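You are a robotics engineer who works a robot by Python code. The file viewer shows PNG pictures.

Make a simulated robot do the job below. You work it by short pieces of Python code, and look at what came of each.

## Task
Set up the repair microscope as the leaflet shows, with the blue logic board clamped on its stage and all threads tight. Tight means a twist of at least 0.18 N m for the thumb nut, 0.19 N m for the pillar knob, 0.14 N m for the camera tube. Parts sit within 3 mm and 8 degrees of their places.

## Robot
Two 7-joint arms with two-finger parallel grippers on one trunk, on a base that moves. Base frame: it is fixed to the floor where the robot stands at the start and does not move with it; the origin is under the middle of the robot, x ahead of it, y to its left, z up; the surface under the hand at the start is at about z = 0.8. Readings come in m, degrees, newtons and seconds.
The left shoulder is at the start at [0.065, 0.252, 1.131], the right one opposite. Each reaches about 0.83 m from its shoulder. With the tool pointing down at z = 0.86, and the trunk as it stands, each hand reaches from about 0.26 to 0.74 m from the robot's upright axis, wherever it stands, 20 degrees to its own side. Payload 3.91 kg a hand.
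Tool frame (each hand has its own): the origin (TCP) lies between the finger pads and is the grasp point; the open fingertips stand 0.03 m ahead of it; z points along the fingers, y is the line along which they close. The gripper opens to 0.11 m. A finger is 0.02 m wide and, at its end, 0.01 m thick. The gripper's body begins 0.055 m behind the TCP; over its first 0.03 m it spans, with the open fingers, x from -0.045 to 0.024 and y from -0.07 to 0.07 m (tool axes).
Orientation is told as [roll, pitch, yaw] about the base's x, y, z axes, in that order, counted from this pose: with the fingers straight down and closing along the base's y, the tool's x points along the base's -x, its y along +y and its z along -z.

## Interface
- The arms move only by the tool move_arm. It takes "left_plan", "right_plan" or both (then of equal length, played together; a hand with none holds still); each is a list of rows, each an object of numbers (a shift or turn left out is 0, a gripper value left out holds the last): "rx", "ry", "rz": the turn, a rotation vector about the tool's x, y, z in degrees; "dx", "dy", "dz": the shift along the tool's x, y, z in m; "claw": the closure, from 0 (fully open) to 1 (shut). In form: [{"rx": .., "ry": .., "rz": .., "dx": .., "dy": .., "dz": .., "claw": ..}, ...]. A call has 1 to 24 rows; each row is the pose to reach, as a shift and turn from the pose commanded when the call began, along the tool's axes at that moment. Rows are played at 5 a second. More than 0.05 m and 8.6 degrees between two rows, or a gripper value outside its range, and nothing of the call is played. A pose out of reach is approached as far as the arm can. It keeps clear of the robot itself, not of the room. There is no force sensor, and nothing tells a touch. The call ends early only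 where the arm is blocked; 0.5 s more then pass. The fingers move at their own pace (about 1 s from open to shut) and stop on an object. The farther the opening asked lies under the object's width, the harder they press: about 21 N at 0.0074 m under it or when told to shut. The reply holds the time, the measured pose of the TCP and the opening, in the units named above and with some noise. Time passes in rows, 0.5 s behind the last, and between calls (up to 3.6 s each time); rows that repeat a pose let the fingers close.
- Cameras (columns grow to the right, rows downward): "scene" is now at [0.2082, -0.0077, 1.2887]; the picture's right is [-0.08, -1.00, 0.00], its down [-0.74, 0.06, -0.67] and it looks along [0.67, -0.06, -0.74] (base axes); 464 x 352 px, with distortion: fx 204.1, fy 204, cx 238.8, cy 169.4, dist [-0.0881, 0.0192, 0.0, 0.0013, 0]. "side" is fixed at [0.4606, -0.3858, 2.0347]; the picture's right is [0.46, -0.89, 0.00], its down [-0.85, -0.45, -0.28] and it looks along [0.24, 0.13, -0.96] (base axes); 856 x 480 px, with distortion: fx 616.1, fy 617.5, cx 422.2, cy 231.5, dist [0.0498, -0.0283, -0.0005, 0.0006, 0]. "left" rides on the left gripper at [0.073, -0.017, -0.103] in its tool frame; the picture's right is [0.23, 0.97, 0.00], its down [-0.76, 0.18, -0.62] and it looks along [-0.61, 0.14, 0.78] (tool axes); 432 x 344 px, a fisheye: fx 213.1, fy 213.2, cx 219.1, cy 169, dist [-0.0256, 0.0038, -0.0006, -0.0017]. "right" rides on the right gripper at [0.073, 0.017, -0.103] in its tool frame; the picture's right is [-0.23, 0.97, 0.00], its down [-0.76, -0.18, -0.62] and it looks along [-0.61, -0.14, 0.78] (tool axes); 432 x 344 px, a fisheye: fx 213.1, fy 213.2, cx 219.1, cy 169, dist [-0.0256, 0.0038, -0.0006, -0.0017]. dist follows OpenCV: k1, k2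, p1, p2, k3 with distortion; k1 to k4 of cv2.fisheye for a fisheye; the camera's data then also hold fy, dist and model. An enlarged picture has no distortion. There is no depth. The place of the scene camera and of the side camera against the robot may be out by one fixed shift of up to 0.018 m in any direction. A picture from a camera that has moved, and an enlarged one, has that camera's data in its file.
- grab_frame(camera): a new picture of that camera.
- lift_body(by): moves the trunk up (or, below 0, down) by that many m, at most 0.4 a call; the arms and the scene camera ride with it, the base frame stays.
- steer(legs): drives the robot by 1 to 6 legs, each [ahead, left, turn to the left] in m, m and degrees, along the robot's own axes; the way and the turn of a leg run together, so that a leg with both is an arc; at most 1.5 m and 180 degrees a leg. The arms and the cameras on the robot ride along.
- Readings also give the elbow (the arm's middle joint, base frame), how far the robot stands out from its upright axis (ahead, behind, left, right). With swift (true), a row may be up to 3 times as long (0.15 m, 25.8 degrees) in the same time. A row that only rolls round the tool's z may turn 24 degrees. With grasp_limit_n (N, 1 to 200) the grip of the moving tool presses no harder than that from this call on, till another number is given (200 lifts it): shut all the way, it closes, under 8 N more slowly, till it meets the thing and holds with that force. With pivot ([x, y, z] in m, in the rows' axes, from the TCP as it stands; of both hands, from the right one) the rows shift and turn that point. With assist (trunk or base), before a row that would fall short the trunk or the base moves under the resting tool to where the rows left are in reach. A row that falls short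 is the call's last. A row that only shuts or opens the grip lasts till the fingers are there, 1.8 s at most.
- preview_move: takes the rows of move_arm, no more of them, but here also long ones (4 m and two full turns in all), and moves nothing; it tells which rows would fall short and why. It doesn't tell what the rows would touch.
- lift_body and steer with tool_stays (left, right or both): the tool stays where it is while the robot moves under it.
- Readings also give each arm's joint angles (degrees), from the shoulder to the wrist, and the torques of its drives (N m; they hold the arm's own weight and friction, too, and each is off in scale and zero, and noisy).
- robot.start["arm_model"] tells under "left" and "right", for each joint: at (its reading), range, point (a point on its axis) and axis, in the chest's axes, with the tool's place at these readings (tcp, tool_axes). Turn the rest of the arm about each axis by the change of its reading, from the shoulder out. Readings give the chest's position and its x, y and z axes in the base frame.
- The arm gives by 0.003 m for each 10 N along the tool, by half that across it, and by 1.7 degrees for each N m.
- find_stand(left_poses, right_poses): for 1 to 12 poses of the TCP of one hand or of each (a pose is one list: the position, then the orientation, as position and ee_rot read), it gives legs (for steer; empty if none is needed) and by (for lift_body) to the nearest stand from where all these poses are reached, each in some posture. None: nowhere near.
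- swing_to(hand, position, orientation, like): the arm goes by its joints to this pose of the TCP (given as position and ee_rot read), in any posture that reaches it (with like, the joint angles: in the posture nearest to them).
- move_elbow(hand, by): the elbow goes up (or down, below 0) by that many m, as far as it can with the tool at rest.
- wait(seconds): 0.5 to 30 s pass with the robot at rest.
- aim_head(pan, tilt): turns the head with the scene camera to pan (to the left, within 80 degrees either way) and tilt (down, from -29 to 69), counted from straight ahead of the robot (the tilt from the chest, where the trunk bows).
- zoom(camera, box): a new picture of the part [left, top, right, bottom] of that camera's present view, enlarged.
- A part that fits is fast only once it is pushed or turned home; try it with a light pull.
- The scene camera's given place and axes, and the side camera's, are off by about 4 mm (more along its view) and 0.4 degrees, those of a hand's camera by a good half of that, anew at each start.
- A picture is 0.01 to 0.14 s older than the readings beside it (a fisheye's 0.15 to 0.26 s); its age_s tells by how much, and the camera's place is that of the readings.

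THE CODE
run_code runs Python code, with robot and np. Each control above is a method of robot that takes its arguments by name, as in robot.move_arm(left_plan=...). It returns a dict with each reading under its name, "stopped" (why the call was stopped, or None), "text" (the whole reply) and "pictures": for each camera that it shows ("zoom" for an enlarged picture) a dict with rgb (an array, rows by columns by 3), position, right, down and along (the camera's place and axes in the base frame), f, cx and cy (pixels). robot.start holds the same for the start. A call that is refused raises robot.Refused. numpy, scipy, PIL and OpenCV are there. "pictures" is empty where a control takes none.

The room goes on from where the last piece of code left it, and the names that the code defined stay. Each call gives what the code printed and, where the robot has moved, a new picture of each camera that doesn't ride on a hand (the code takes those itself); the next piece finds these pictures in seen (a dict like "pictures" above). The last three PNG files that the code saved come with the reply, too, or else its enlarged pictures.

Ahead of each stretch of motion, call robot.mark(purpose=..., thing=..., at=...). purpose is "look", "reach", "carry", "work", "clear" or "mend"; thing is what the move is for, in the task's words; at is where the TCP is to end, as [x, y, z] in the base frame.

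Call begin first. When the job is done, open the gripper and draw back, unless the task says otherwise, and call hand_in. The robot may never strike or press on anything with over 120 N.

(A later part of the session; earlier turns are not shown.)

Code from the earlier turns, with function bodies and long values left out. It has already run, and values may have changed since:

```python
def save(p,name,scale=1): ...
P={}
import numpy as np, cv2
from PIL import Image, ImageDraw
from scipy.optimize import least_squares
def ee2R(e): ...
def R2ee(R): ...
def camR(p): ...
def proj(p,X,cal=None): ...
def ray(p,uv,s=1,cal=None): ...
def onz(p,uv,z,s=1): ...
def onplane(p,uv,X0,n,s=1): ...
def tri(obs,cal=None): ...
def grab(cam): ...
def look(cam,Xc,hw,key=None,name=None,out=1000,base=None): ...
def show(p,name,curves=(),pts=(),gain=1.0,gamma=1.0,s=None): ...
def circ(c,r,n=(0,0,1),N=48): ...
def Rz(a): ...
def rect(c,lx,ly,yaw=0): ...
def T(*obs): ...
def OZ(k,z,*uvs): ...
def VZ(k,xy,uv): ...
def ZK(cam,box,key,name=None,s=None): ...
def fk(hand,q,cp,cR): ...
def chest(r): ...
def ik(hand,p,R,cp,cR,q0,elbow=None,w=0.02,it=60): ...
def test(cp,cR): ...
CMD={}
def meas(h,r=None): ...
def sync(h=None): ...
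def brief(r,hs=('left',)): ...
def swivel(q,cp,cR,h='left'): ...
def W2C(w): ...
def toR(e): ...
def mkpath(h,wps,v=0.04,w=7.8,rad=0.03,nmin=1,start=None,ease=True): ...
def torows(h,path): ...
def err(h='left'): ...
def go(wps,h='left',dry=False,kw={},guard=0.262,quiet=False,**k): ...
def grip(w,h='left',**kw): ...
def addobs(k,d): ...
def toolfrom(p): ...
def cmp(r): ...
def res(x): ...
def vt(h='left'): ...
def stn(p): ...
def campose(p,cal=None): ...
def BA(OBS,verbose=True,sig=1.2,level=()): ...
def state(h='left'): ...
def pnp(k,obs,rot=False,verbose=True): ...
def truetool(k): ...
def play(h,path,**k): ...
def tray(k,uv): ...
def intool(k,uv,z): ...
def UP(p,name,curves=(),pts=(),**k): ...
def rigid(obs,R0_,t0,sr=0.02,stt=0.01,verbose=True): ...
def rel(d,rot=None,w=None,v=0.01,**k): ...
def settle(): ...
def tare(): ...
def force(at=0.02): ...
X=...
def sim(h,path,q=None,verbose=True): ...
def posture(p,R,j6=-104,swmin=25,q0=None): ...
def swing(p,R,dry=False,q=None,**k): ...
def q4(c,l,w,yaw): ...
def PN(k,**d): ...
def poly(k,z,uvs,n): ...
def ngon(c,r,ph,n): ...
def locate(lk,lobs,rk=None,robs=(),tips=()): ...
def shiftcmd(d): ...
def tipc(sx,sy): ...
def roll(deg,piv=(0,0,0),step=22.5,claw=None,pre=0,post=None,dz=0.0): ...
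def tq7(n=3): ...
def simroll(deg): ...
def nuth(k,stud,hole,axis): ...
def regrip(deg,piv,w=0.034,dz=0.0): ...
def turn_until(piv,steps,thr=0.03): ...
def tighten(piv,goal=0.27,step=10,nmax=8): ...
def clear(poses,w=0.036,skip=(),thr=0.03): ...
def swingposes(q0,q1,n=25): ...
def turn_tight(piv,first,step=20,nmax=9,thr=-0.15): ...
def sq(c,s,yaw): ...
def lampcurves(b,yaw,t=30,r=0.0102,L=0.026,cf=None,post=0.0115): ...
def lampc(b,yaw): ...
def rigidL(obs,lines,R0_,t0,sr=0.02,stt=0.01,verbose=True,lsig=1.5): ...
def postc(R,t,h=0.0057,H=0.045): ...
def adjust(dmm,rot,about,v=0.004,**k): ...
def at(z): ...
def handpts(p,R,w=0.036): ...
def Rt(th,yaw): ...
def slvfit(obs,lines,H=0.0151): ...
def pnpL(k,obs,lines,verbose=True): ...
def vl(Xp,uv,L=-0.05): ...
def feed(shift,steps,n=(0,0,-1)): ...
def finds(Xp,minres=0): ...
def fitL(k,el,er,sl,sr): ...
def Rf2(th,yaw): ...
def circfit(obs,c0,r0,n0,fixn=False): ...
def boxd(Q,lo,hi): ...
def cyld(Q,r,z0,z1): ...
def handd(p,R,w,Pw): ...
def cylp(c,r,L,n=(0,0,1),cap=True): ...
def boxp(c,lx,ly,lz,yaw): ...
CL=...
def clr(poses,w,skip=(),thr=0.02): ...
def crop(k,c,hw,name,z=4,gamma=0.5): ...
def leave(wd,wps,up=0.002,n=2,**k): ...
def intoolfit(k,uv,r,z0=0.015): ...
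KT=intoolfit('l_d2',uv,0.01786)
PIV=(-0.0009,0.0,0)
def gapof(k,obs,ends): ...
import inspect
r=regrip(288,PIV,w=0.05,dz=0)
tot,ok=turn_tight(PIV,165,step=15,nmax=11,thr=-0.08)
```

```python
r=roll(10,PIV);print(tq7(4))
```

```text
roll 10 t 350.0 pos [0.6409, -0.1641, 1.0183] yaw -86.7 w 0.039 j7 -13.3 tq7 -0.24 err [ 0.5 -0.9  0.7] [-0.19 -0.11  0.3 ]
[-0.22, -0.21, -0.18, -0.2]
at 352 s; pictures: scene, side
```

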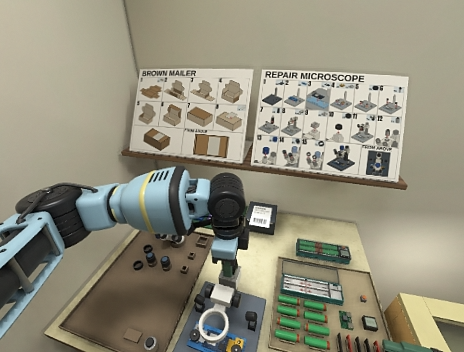

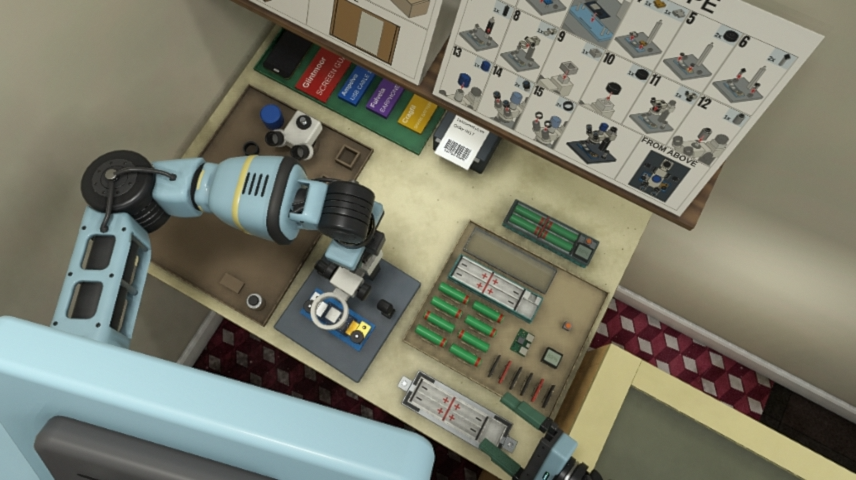

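```python
r=roll(8,PIV);print(tq7(4))
p=look('right',np.array([0.6401,-0.165,0.982]),0.035,'r_d10')
show(P['r_d10'],'a.png',gamma=0.6,pts=[X[k] for k in ('cFR','cBR','cFL','kFL','kBR')])
```

```text
roll 8 t 352.6 pos [0.6411, -0.1639, 1.0181] yaw -94.7 w 0.0393 j7 -21.5 tq7 -0.23 err [ 0.6 -0.7  0.5] [-0.38  0.23  0.3 ]
[-0.25, -0.21, -0.21, -0.2]
at 355 s; pictures: scene, side, a.png
```

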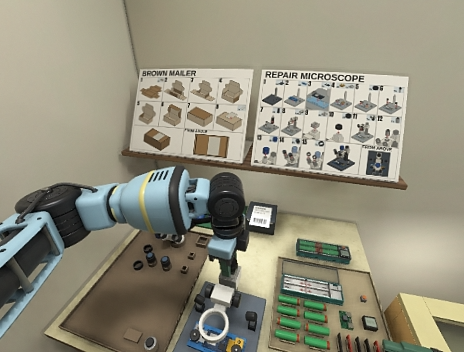

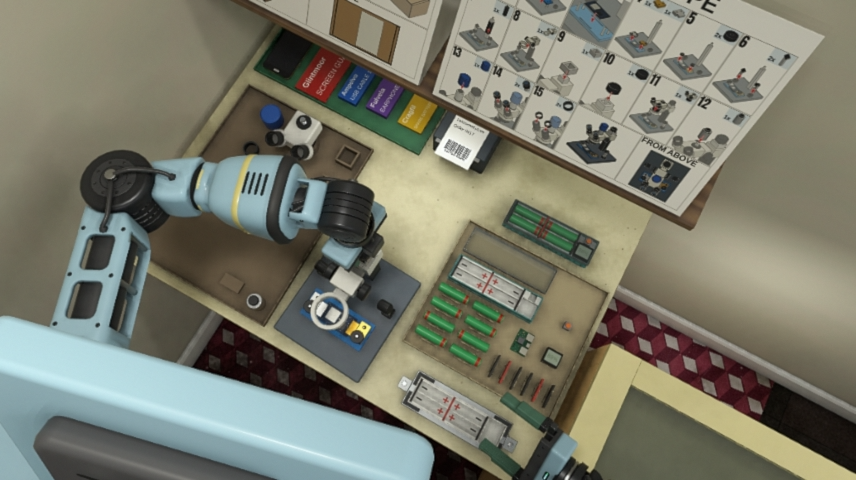

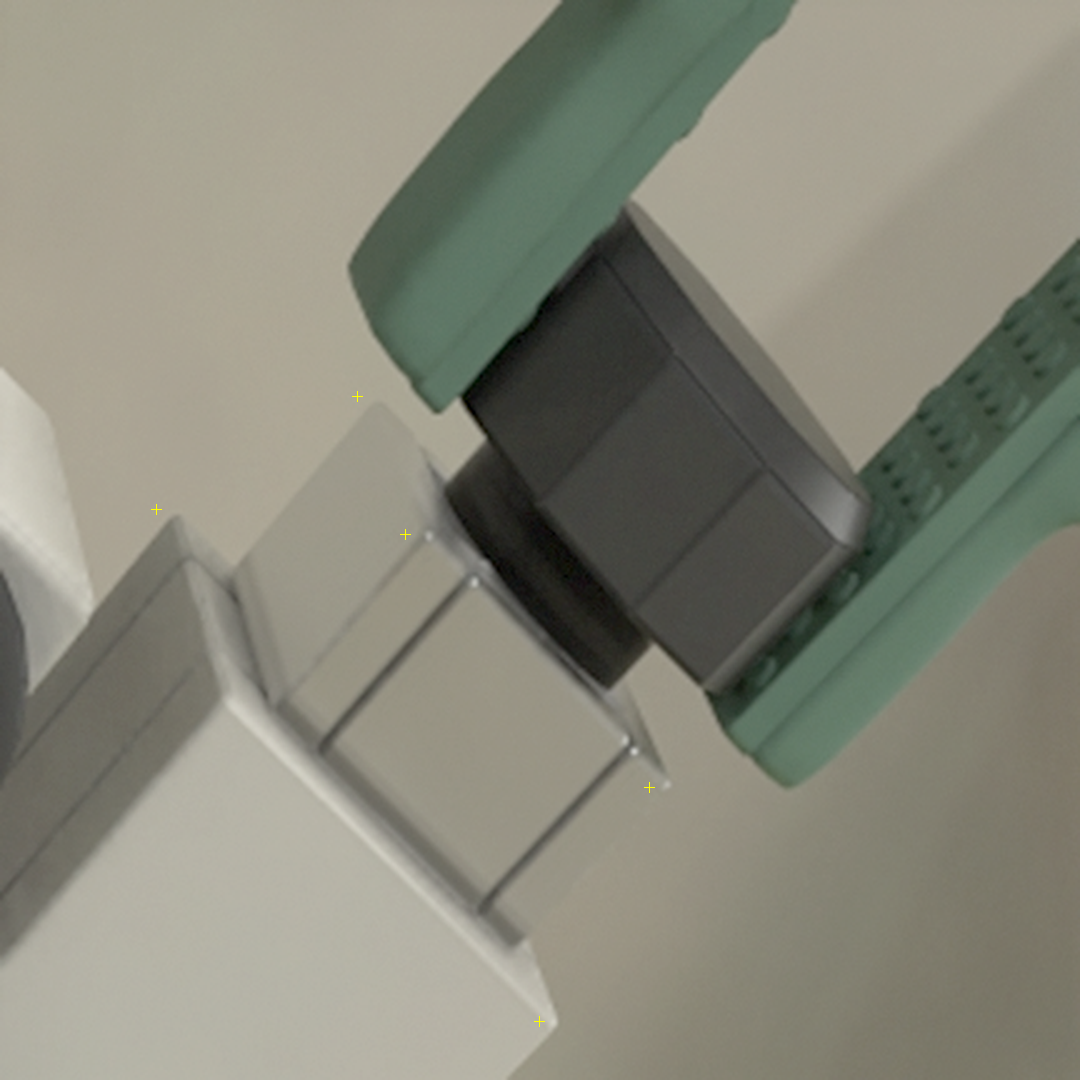

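```python
p0=P['sd_c1'];print({k:(v if k!='rgb' else v.shape) for k,v in p0.items()})
```

```text
{'position': array([ 0.4606, -0.3858,  2.0347]), 'right': array([ 0.463 , -0.8864,  0.    ]), 'down': array([-0.852 , -0.445 , -0.2759]), 'along': array([ 0.2446,  0.1277, -0.9612]), 'f': 4290.2, 'cx': 971.5, 'cy': -135.5, 'age_s': 0.108, 'rgb': (479, 856, 3), 'cam': 'side', 's': 1.5, '_R': array([[ 0.463 , -0.852 ,  0.2446],
       [-0.8864, -0.445 ,  0.1277],
       [ 0.    , -0.2759, -0.9612]])}
at 355 s; pictures: none, as the robot has not moved
```

```python
print([k for k in P if k.startswith('sd')][-14:])
p0=P['sd_c1']
# box of that zoom in the native picture
sc=p0['f']/616.1
cx0=422.2-p0['cx']/sc; cy0=231.5-p0['cy']/sc
box=[cx0,cy0,cx0+856/sc,cy0+479/sc];print(box)
pn=look('side',np.array([0.56,-0.16,0.9]),0.11,'sd_k9')
print(pn['f'],pn['cx'],pn['cy'])
# warp old into new
s=pn['f']/p0['f'];M=np.array([[s,0,pn['cx']-s*p0['cx']],[0,s,pn['cy']-s*p0['cy']]])
w0=cv2.warpAffine(p0['rgb'],M,(pn['rgb'].shape[1],pn['rgb'].shape[0]))
Image.fromarray(np.vstack([w0,pn['rgb']])).resize((1284,1437)).save('a.png')
```

```text
['sd_n3', 'sd_lamp', 'sd_sock', 'sd_slv', 'sd_pil', 'sd_a3', 'sd_fa', 'sd_b4', 'sd_col', 'sd_hd', 'sd_c1', 'sd_kn', 'sd_fa_c', 'sd_d1']
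[282.6864225444035, 250.95866160085777, 405.6134655727006, 319.7461074075801]
2430.3 736.8 -21.9
at 355 s; pictures: a.png
```

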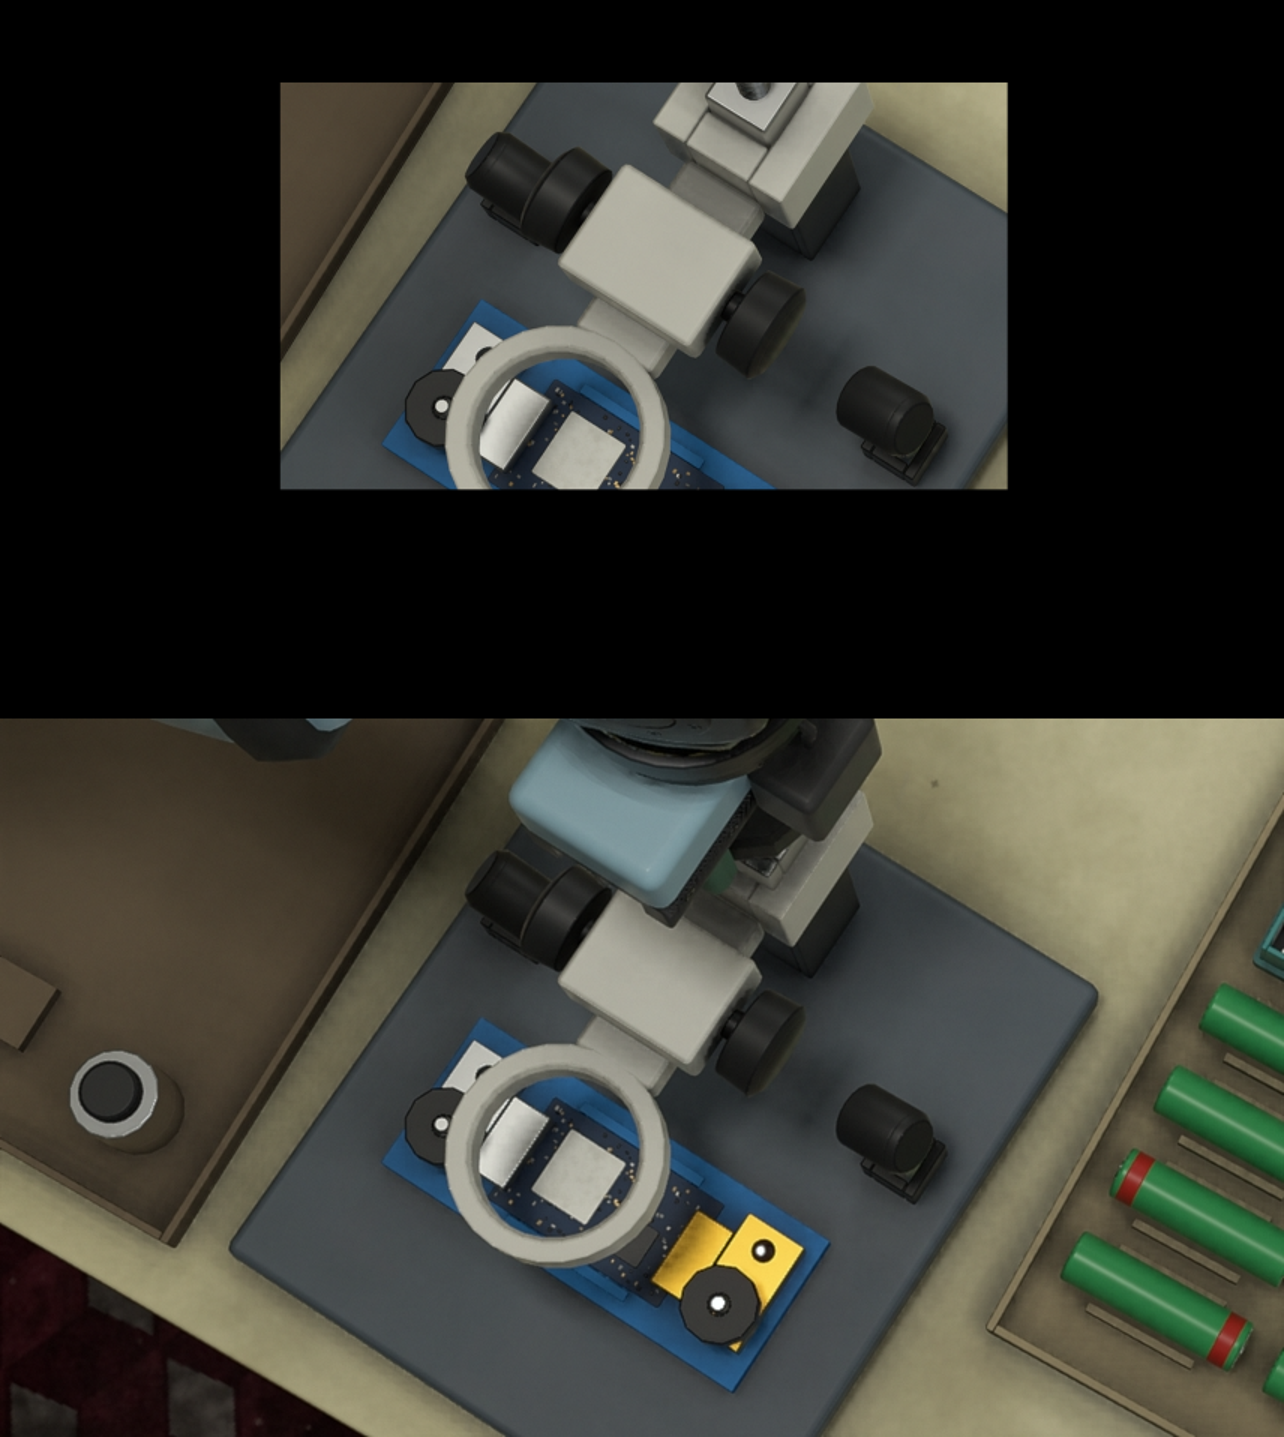

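```python
p0=P['l_d3'];print({k:(v if k!='rgb' else v.shape) for k,v in p0.items()})
pp,R=CMD['left']
pn=look('left',pp+R@(np.array(KT)+[0,0,0.012]),0.035,'l_d11')
print({k:(v if k!='rgb' else v.shape) for k,v in pn.items()})
show(pn,'a.png',gamma=0.6)
```

```text
{'position': array([ 0.654 , -0.2405,  1.1412]), 'right': array([-0.9813, -0.1923, -0.0029]), 'down': array([-0.1527,  0.77  ,  0.6195]), 'along': array([-0.1169,  0.6084, -0.7849]), 'f': 780.4, 'cx': 237.7, 'cy': 403.1, 'age_s': 0.17, 'rgb': (432, 432, 3), 'cam': 'left', 's': 2.5, '_R': array([[-0.9813, -0.1527, -0.1169],
       [-0.1923,  0.77  ,  0.6084],
       [-0.0029,  0.6195, -0.785 ]]), 'st': 'S_l_d3'}
{'position': array([ 0.6274, -0.0882,  1.1198]), 'right': array([ 0.9891,  0.1467, -0.0014]), 'down': array([ 0.1149, -0.769 ,  0.6289]), 'along': array([ 0.0912, -0.6223, -0.7775]), 'f': 853.4, 'cx': 229.6, 'cy': 354.1, 'age_s': 0.194, 'rgb': (432, 432, 3), 'cam': 'left', 's': 2.5}
at 355 s; pictures: a.png
```

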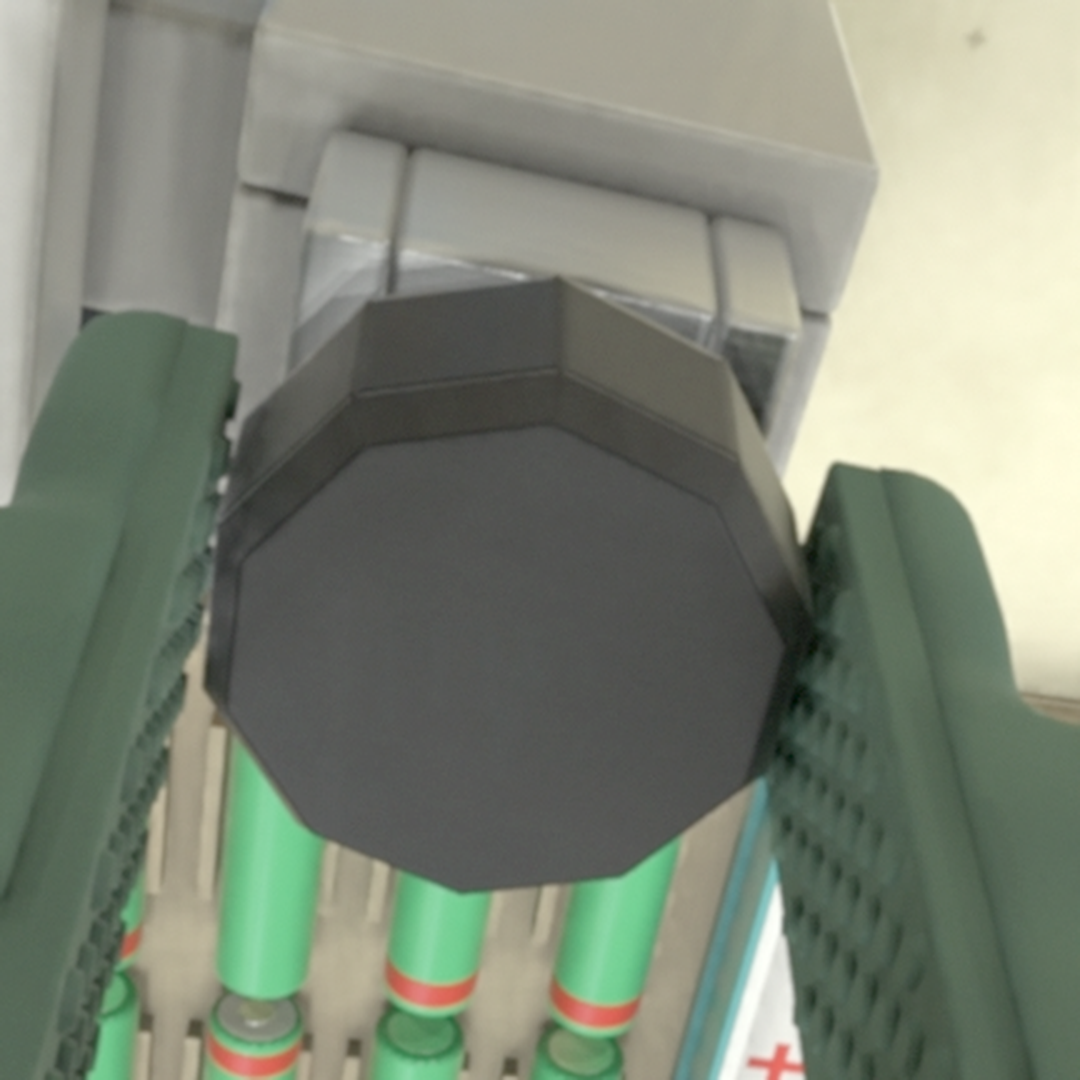

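```python
show(P['l_hd1'],'a.png',gamma=0.7)
r=robot.zoom(camera='scene',box=[335,110,405,178]);Image.fromarray(r['pictures']['zoom']['rgb']).resize((1100,834),Image.LANCZOS).save('b.png')
r=robot.zoom(camera='side',box=[440,55,700,205]);Image.fromarray(r['pictures']['zoom']['rgb']).resize((1498,840),Image.LANCZOS).save('c.png')
```

```text
at 355 s; pictures: a.png, b.png, c.png
```

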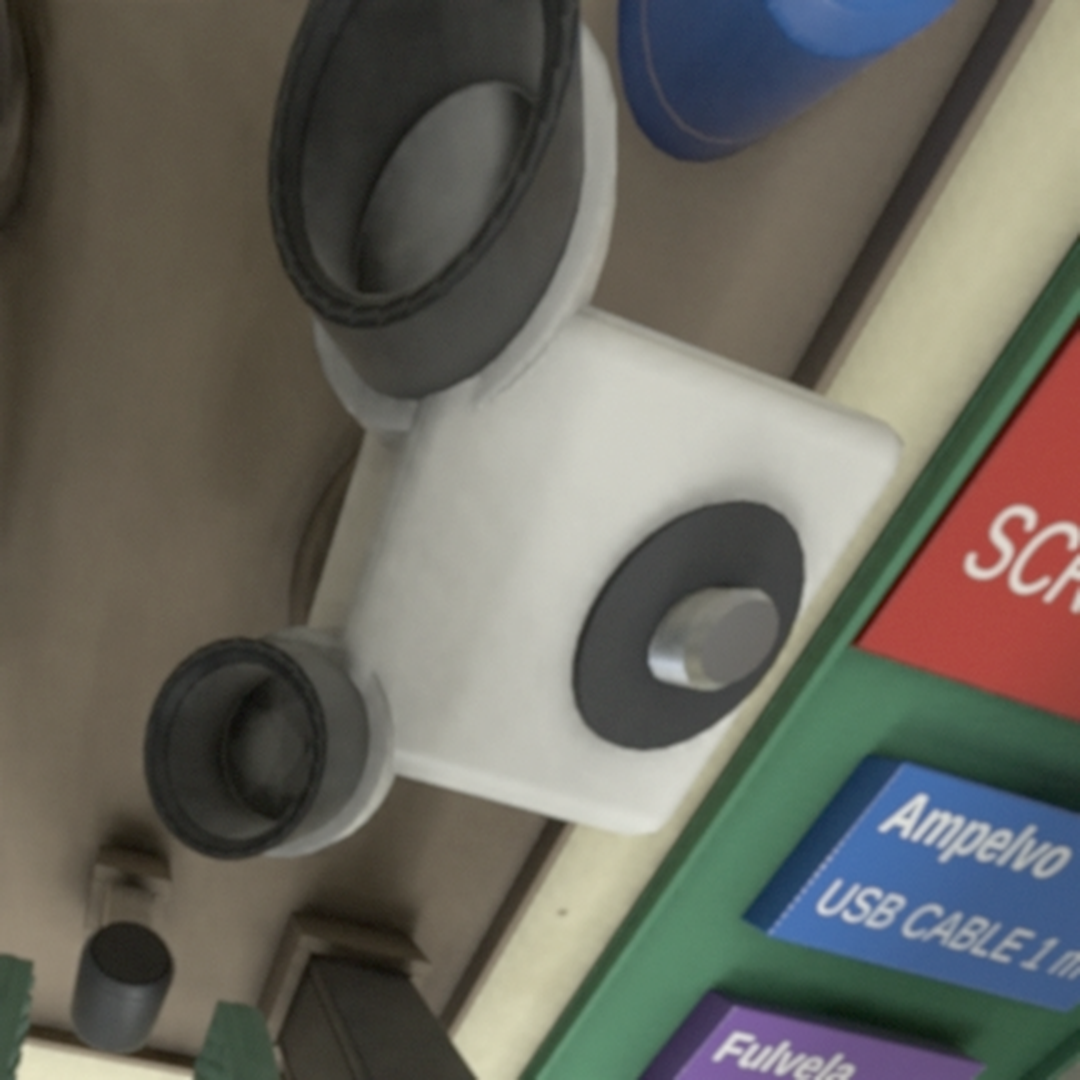

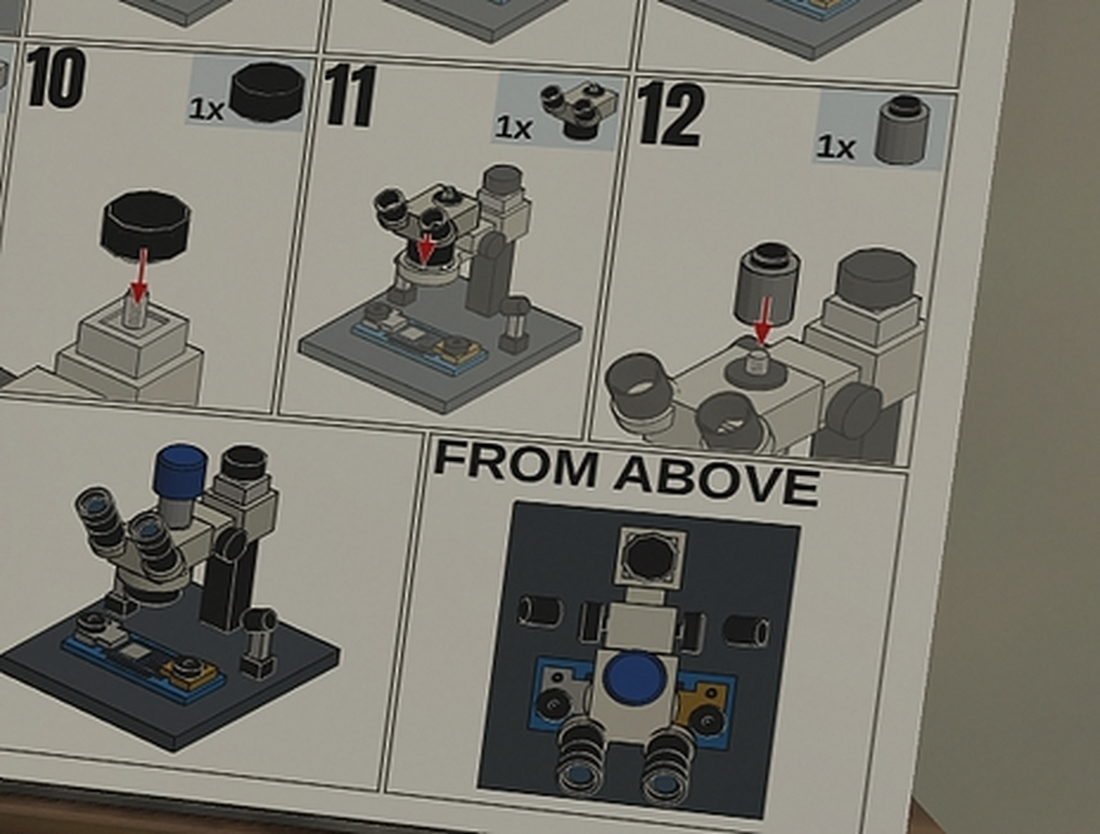

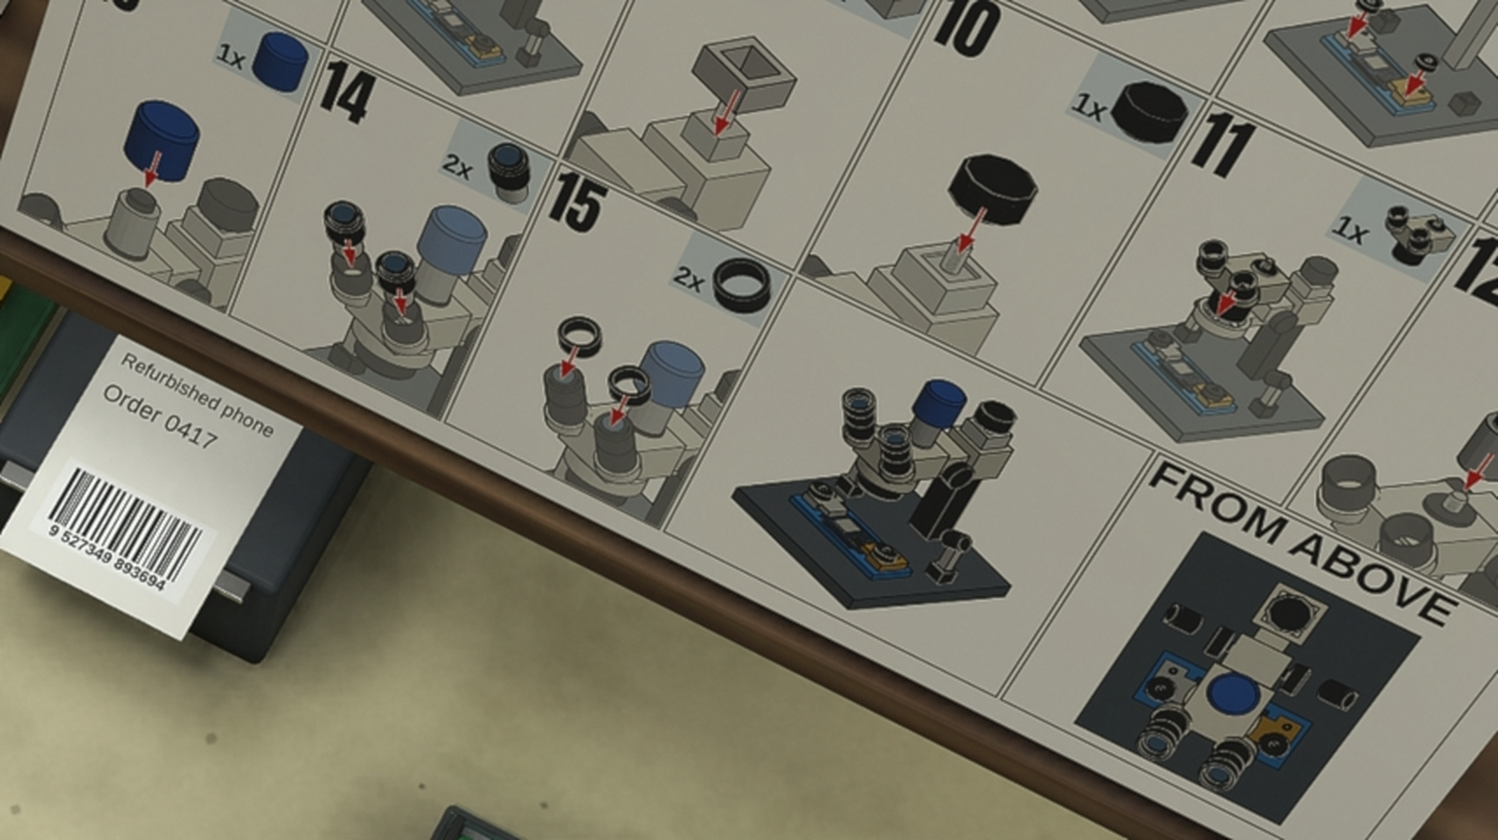

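```python
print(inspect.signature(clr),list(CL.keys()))
HY=-1.3
RH=Rt(10,HY)
gh=np.array([0.821,0.0965,0.8755])
p0,R0_=CMD['left']
pathH=leave(0.06,[(p0+[0,0,0.042],R0_,0.06),(np.array([0.72,-0.04,1.04]),Rt(5,-50),0.075),(gh+[-0.005,-0.005,0.085],RH,0.08),(gh+[0,0,0.045],RH,0.08,0.02)])
print(len(pathH))
q=sim('left',pathH)
CL['knob']=cylp(np.array([0.6401,-0.165,0.981]),0.02,0.023) if False else CL['knob']
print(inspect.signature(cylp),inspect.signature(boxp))
for k,v in CL.items(): print(k,np.round(v.min(0),3),np.round(v.max(0),3))
q2=sim('left',pathH+[(gh,RH,0.3)])
```

```text
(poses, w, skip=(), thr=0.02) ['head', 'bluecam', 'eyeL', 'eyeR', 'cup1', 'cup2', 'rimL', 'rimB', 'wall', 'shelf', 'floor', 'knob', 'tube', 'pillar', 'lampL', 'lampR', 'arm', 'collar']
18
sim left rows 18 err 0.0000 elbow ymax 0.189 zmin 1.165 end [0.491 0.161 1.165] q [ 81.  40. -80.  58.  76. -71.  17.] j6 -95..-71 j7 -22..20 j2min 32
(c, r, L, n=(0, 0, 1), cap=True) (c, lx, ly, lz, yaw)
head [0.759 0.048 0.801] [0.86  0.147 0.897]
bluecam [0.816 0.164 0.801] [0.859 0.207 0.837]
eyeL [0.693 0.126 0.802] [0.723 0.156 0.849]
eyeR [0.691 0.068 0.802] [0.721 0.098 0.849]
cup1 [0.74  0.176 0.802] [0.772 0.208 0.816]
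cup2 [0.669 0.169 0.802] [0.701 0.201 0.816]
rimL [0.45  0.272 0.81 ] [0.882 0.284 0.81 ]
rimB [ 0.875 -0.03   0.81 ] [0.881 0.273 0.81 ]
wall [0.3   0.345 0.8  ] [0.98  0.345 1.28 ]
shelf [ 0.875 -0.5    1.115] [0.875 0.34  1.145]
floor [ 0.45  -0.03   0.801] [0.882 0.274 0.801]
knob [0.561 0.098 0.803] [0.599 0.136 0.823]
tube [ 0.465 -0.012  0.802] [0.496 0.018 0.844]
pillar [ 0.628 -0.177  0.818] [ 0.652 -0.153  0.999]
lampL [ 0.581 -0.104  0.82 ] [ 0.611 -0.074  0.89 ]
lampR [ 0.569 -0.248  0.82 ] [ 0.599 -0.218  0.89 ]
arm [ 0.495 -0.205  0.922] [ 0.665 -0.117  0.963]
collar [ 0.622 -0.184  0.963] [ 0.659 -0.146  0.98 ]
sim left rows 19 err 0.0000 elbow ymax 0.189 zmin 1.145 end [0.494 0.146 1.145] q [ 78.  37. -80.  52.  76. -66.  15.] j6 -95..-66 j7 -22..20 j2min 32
at 355 s; pictures: none, as the robot has not moved
```

```python
CL['knob']=cylp(np.array([0.6401,-0.165,0.981]),0.02,0.023)
print(clr([(a,b) for a,b,c in pathH[4:]],0.07))
print(clr([(gh+[0,0,z],RH) for z in (0.04,0.02,0)],0.08))
print([ (np.round(a,3).tolist(),round(c,2)) for a,b,c in pathH])
```

```text
clr {'head': (19.1, 'finger', 13)}
{'head': (19.1, 'finger', 13)}
clr {'head': (5.7, 'finger', 2)}
{'head': (5.7, 'finger', 2)}
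[([0.641, -0.163, 1.02], 0.45), ([0.641, -0.163, 1.02], 0.45), ([0.641, -0.163, 1.04], 0.45), ([0.649, -0.15, 1.057], 0.32), ([0.662, -0.129, 1.054], 0.32), ([0.676, -0.108, 1.051], 0.32), ([0.69, -0.087, 1.047], 0.32), ([0.703, -0.066, 1.044], 0.32), ([0.717, -0.045, 1.039], 0.32), ([0.732, -0.024, 1.03], 0.27), ([0.747, -0.003, 1.018], 0.27), ([0.762, 0.018, 1.005], 0.27), ([0.777, 0.039, 0.992], 0.27), ([0.793, 0.06, 0.98], 0.27), ([0.808, 0.08, 0.967], 0.27), ([0.817, 0.092, 0.95], 0.27), ([0.82, 0.095, 0.93], 0.27), ([0.821, 0.096, 0.92], 0.27)]
at 355 s; pictures: none, as the robot has not moved
```

```python
robot.mark(purpose='reach',thing='head',at=gh.tolist())
r=play('left',pathH)
settle()
def headcurves(c,yaw,zb):
    """c: barrel axis xy, zb: body bottom"""
    Q=Rz(yaw);o=np.array([c[0],c[1],zb])
    f=lambda v:o+Q@np.array(v)
    cs=[np.array([f([x,y,z]) for x,y in ((-0.033,-0.0275),(0.039,-0.0275),(0.039,0.0275),(-0.033,0.0275),(-0.033,-0.0275))]) for z in (0,0.030)]
    return cs
p=look('left',np.array([0.815,0.0965,0.865]),0.07,'l_e1')
show(p,'a.png',curves=headcurves((0.82,0.0965),HY,0.8395),pts=[[0.8398,0.0965,0.8868],[0.7723,0.0677,0.8895],[0.7737,0.1277,0.8895]],gamma=0.7)
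p=look('side',np.array([0.53,-0.156,0.938]),0.07,'sd_e1');show(p,'b.png',curves=[circ(np.array([0.527,-0.156,0.938]),0.0315),circ(np.array([0.527,-0.156,0.938]),0.02425)])
p=look('right',np.array([0.54,-0.156,0.938]),0.07,'r_e1');show(p,'c.png',curves=[circ(np.array([0.527,-0.156,0.938]),0.0315),circ(np.array([0.527,-0.156,0.938]),0.02425)],gamma=0.7)
state()
```

```text
left t 358.7 pos [0.8204, 0.0972, 0.9231] rot [0.0, -10.0, -1.5] w 0.0801 
  q [80.9, 39.7, -78.5, 57.5, 75.4, -71.6, 16.3] tq [16.39, 3.09, 6.86, 1.25, 0.16, 0.4, 0.17] elb [0.4895, 0.161, 1.1613]
  err mm [-0.6  0.7  2.6] deg [-0.  -0.  -0.2]
cam-cmd [-1.1  0.4  0.7] [-0.17  0.09 -0.19] read-cmd [-0.6  0.6  2.8]
at 359 s; pictures: scene, side, a.png, b.png, c.png
```

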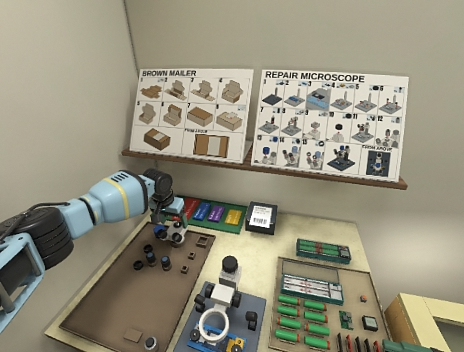

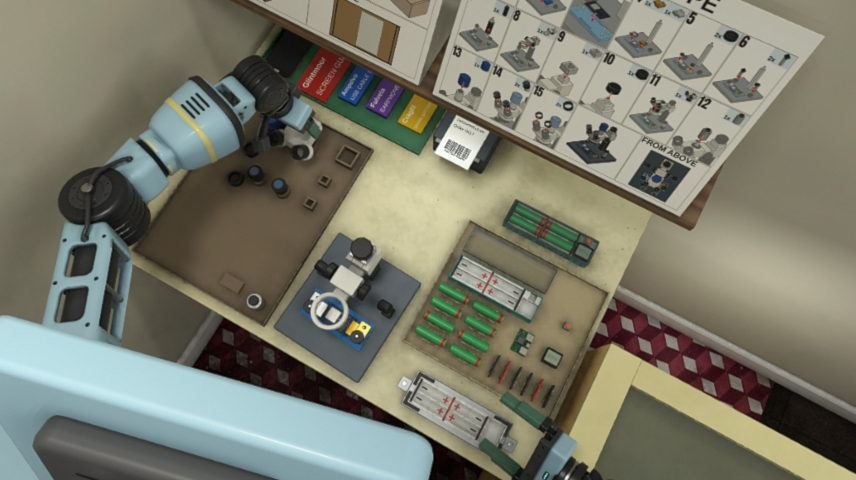

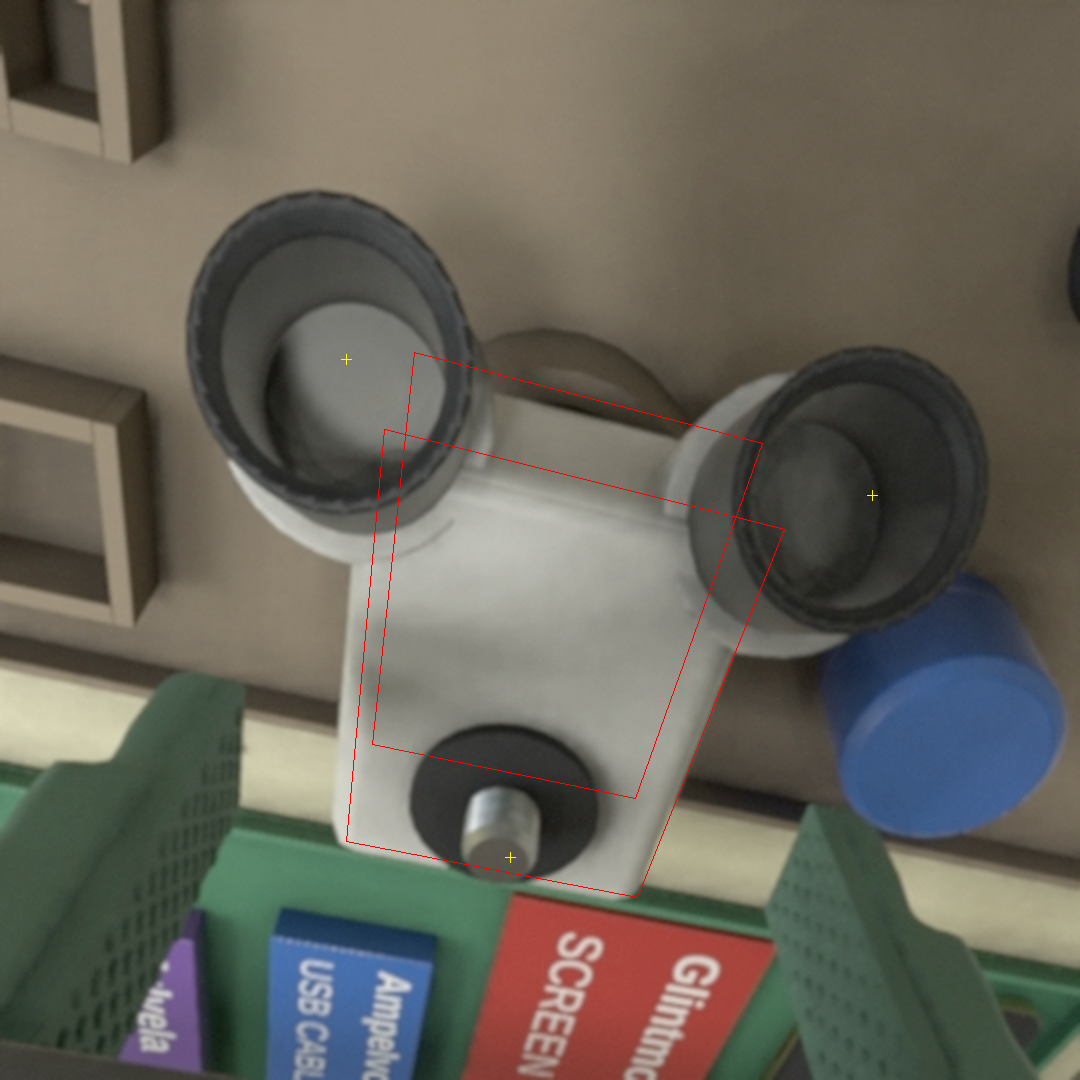

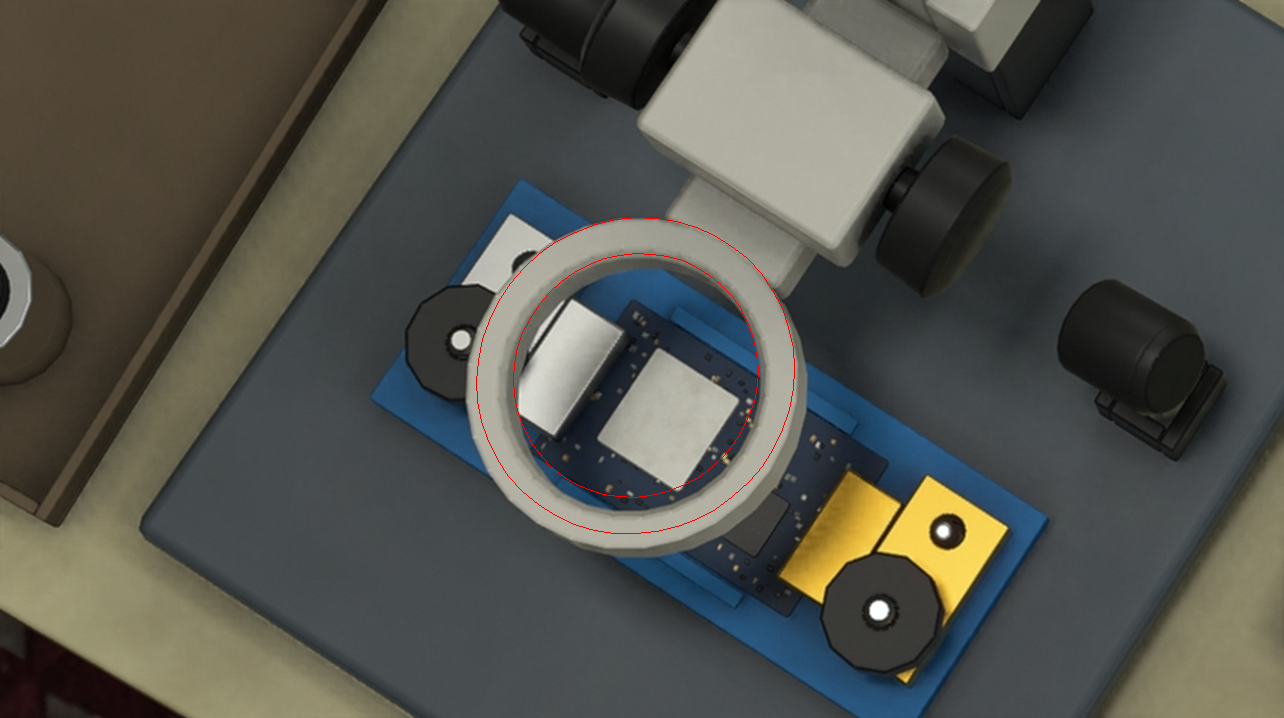

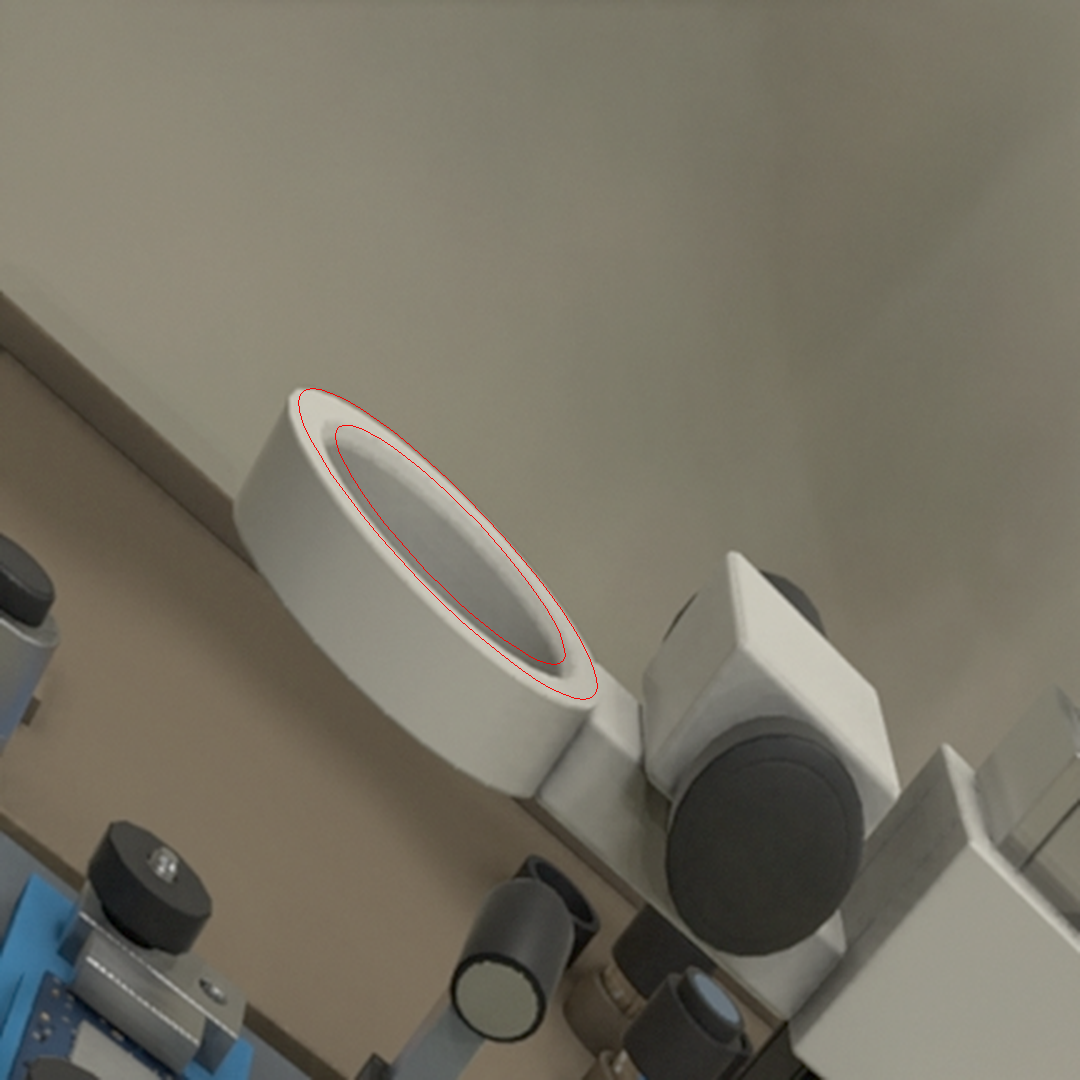

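```python
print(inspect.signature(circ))
from scipy.ndimage import map_coordinates, gaussian_filter
def basis(n):
    n=np.array(n,float);n/=np.linalg.norm(n);a=np.cross([0,1,0],n) if abs(n[1])<0.9 else np.cross([1,0,0],n);a/=np.linalg.norm(a);return a,np.cross(n,a),n
def arc(c,r,n=(0,0,1),a0=0,a1=360,m=None):
    a,b,n=basis(n);m=m or max(5,int(abs(a1-a0)/7));t=np.radians(np.linspace(a0,a1,m))
    return np.array(c)+r*(np.outer(np.cos(t),a)+np.outer(np.sin(t),b))
def seg(a,b,m=12): return np.linspace(a,b,m)
def edgefit(model,x0,win=(5,3,2,1.5),scale=None,prior=None,verbose=True):
    """model(x)-> list of (key,pts3d,pol); pol +1: brighter to the left normal... 0 any. fits x to the picture edges (native px)"""
    x=np.array(x0,float);G={}
    for w in win:
        tg=[]
        for k,pts,pol in model(x):
            if k not in G: G[k]=gaussian_filter(np.sqrt(P[k]['rgb'].astype(float).mean(2)),0.8)
            uv=np.array(proj(P[k],pts));t=np.gradient(uv,axis=0);t/=np.linalg.norm(t,axis=1)[:,None];nn=np.c_[t[:,1],-t[:,0]]
            s=np.arange(-w-0.5,w+0.51,0.25)
            pr=map_coordinates(G[k],[uv[:,1,None]+s*nn[:,1,None],uv[:,0,None]+s*nn[:,0,None]],order=3,mode='nearest')
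            g=np.gradient(pr,axis=1)[:,2:-2]*4;s=s[2:-2]
            g=np.abs(g) if pol==0 else g*pol
            i=g.argmax(1);st=g.max(1);ok=(i>0)&(i<len(s)-1)&(st>0.04)
            tg.append((uv+s[i][:,None]*nn,nn,ok*np.clip(st/0.2,0,1)))
        def res(x):
            o=[((np.array(proj(P[k],pts))-u)*nn).sum(1)*wt for (k,pts,pol),(u,nn,wt) in zip(model(x),tg)]
            if prior is not None: o.append((x-np.array(x0))/np.array(prior))
            return np.concatenate(o)
        s_=least_squares(res,x,loss='soft_l1',f_scale=0.4,x_scale=scale if scale is not None else 1.0,diff_step=None);x=s_.x
    if verbose: print('fit',np.round(x,2),'rms',np.round(np.sqrt(np.mean(s_.fun**2)),2),'used',[f'{(wt>0).sum()}/{len(wt)}' for u,nn,wt in tg])
    return x
def showfit(model,x,k,name,**kw): show(P[k],name,curves=[pts for kk,pts,pol in model(x) if kk==k],**kw)
AX=np.array([-0.5,0,0.8660])
def headm(k):
    def m(x):
        o=x[:3]/1000;Q=Rz(x[3]);f=lambda v:o+Q@np.array(v)   # o: stud top
        mx,my,mz,r,rd,zd=x[4:10]/1000
        return [(k,arc(f([mx,s*my,mz]),r,Q@AX),0) for s in (-1,1)]+[(k,arc(f([0,0,zd]),rd,(0,0,1),40,320),0),(k,arc(f([0,0,0]),0.005,(0,0,1),100,260),0)]
    return m
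x0=[839.8,94.8,886.8,-1.3,-66.8,30,2.7,14.7,15.5,-14.8]
xh=edgefit(headm('l_e1'),x0,prior=[3,3,1,2,1,1,1,0.5,1,1])
showfit(headm('l_e1'),xh,'l_e1','a.png',gamma=0.7)
```

```text
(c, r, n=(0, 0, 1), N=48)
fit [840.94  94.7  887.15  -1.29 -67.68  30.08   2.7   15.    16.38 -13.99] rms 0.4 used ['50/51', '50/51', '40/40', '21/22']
at 359 s; pictures: a.png
```

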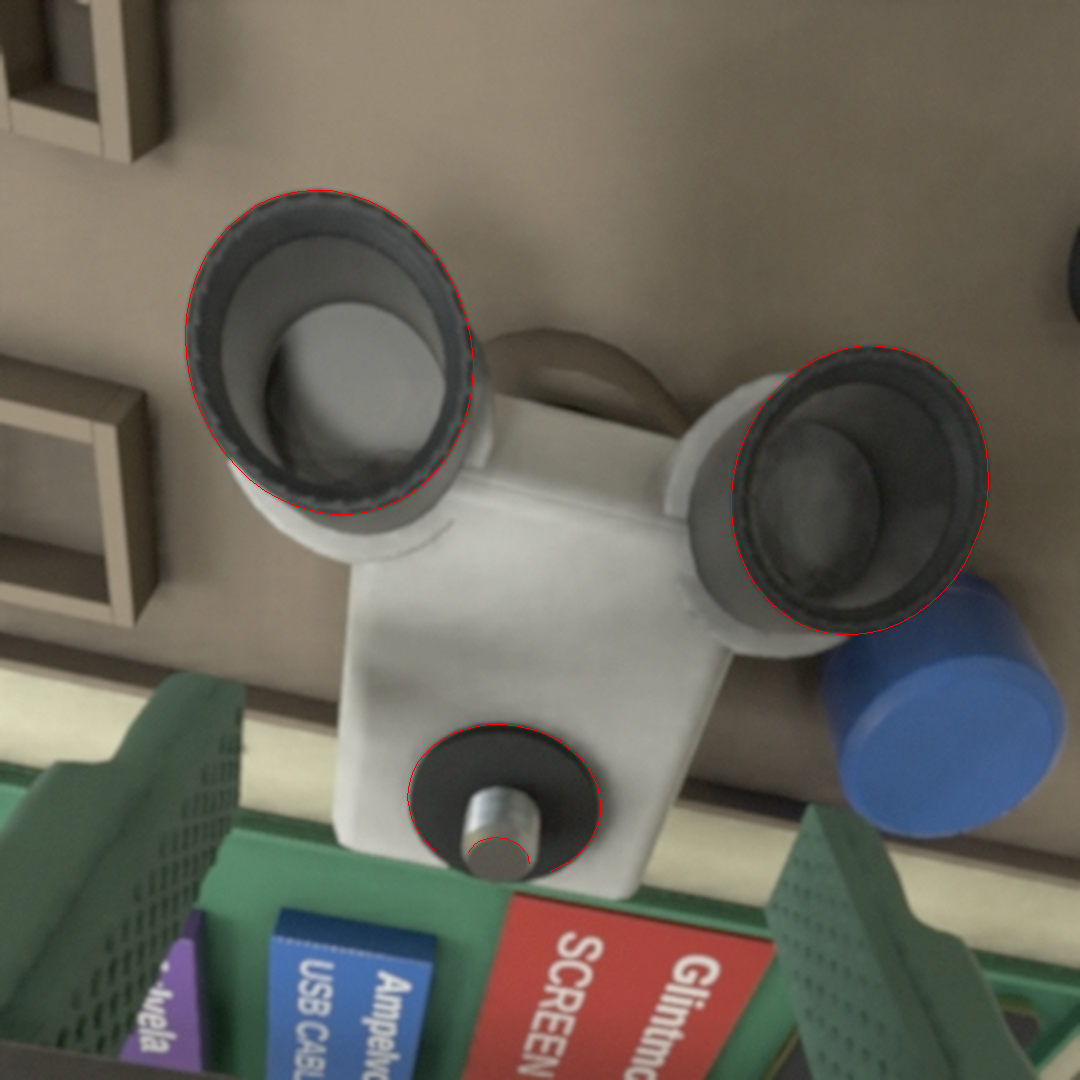

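```python
RH=Rt(10,-1.15)
gh=np.array([0.8235,0.0947,0.875])
robot.mark(purpose='reach',thing='head',at=gh.tolist())
r=go([(gh+[0,0,0.02],RH,0.075),(gh,RH,0.066,0.01)],v=0.02)
r=grip(0)
settle();tare()
p=look('left',np.array([0.80,0.0965,0.875]),0.062,'l_e2')
xh2=edgefit(headm('l_e2'),xh,prior=[3,3,3,2,.3,.3,.3,0.3,.3,.3])
showfit(headm('l_e2'),xh2,'l_e2','a.png',gamma=0.7)
state()
```

```text
left t 360.6 pos [0.8245, 0.0955, 0.8773] rot [-0.2, -9.8, -1.0] w 0.0662 
  q [78.3, 35.8, -80.4, 50.2, 76.1, -66.3, 14.0] tq [15.73, 3.38, 6.29, 1.16, 0.26, 0.44, 0.16] elb [0.4995, 0.1424, 1.1438]
  err mm [1.  0.8 2.3] deg [-0.19  0.2   0.12]
left t 361.5 pos [0.8246, 0.0953, 0.8772] rot [-0.1, -9.8, -1.1] w 0.0579 
  q [78.3, 35.8, -80.4, 50.2, 76.1, -66.3, 14.0] tq [16.17, 3.06, 6.25, 0.79, 0.23, 0.32, 0.13] elb [0.4995, 0.1424, 1.1438]
  err mm [1.1 0.6 2.2] deg [-0.09  0.2   0.03]
fit [840.76  95.79 885.55  -1.19 -67.44  30.28   5.19  15.09  16.5  -10.73] rms 1.13 used ['45/51', '51/51', '38/40', '17/22']
cam-cmd [-0.1  1.3  1.9] [-0.06  0.1   0.15] read-cmd [1.1 0.6 2.2]
at 362 s; pictures: scene, side, a.png
```

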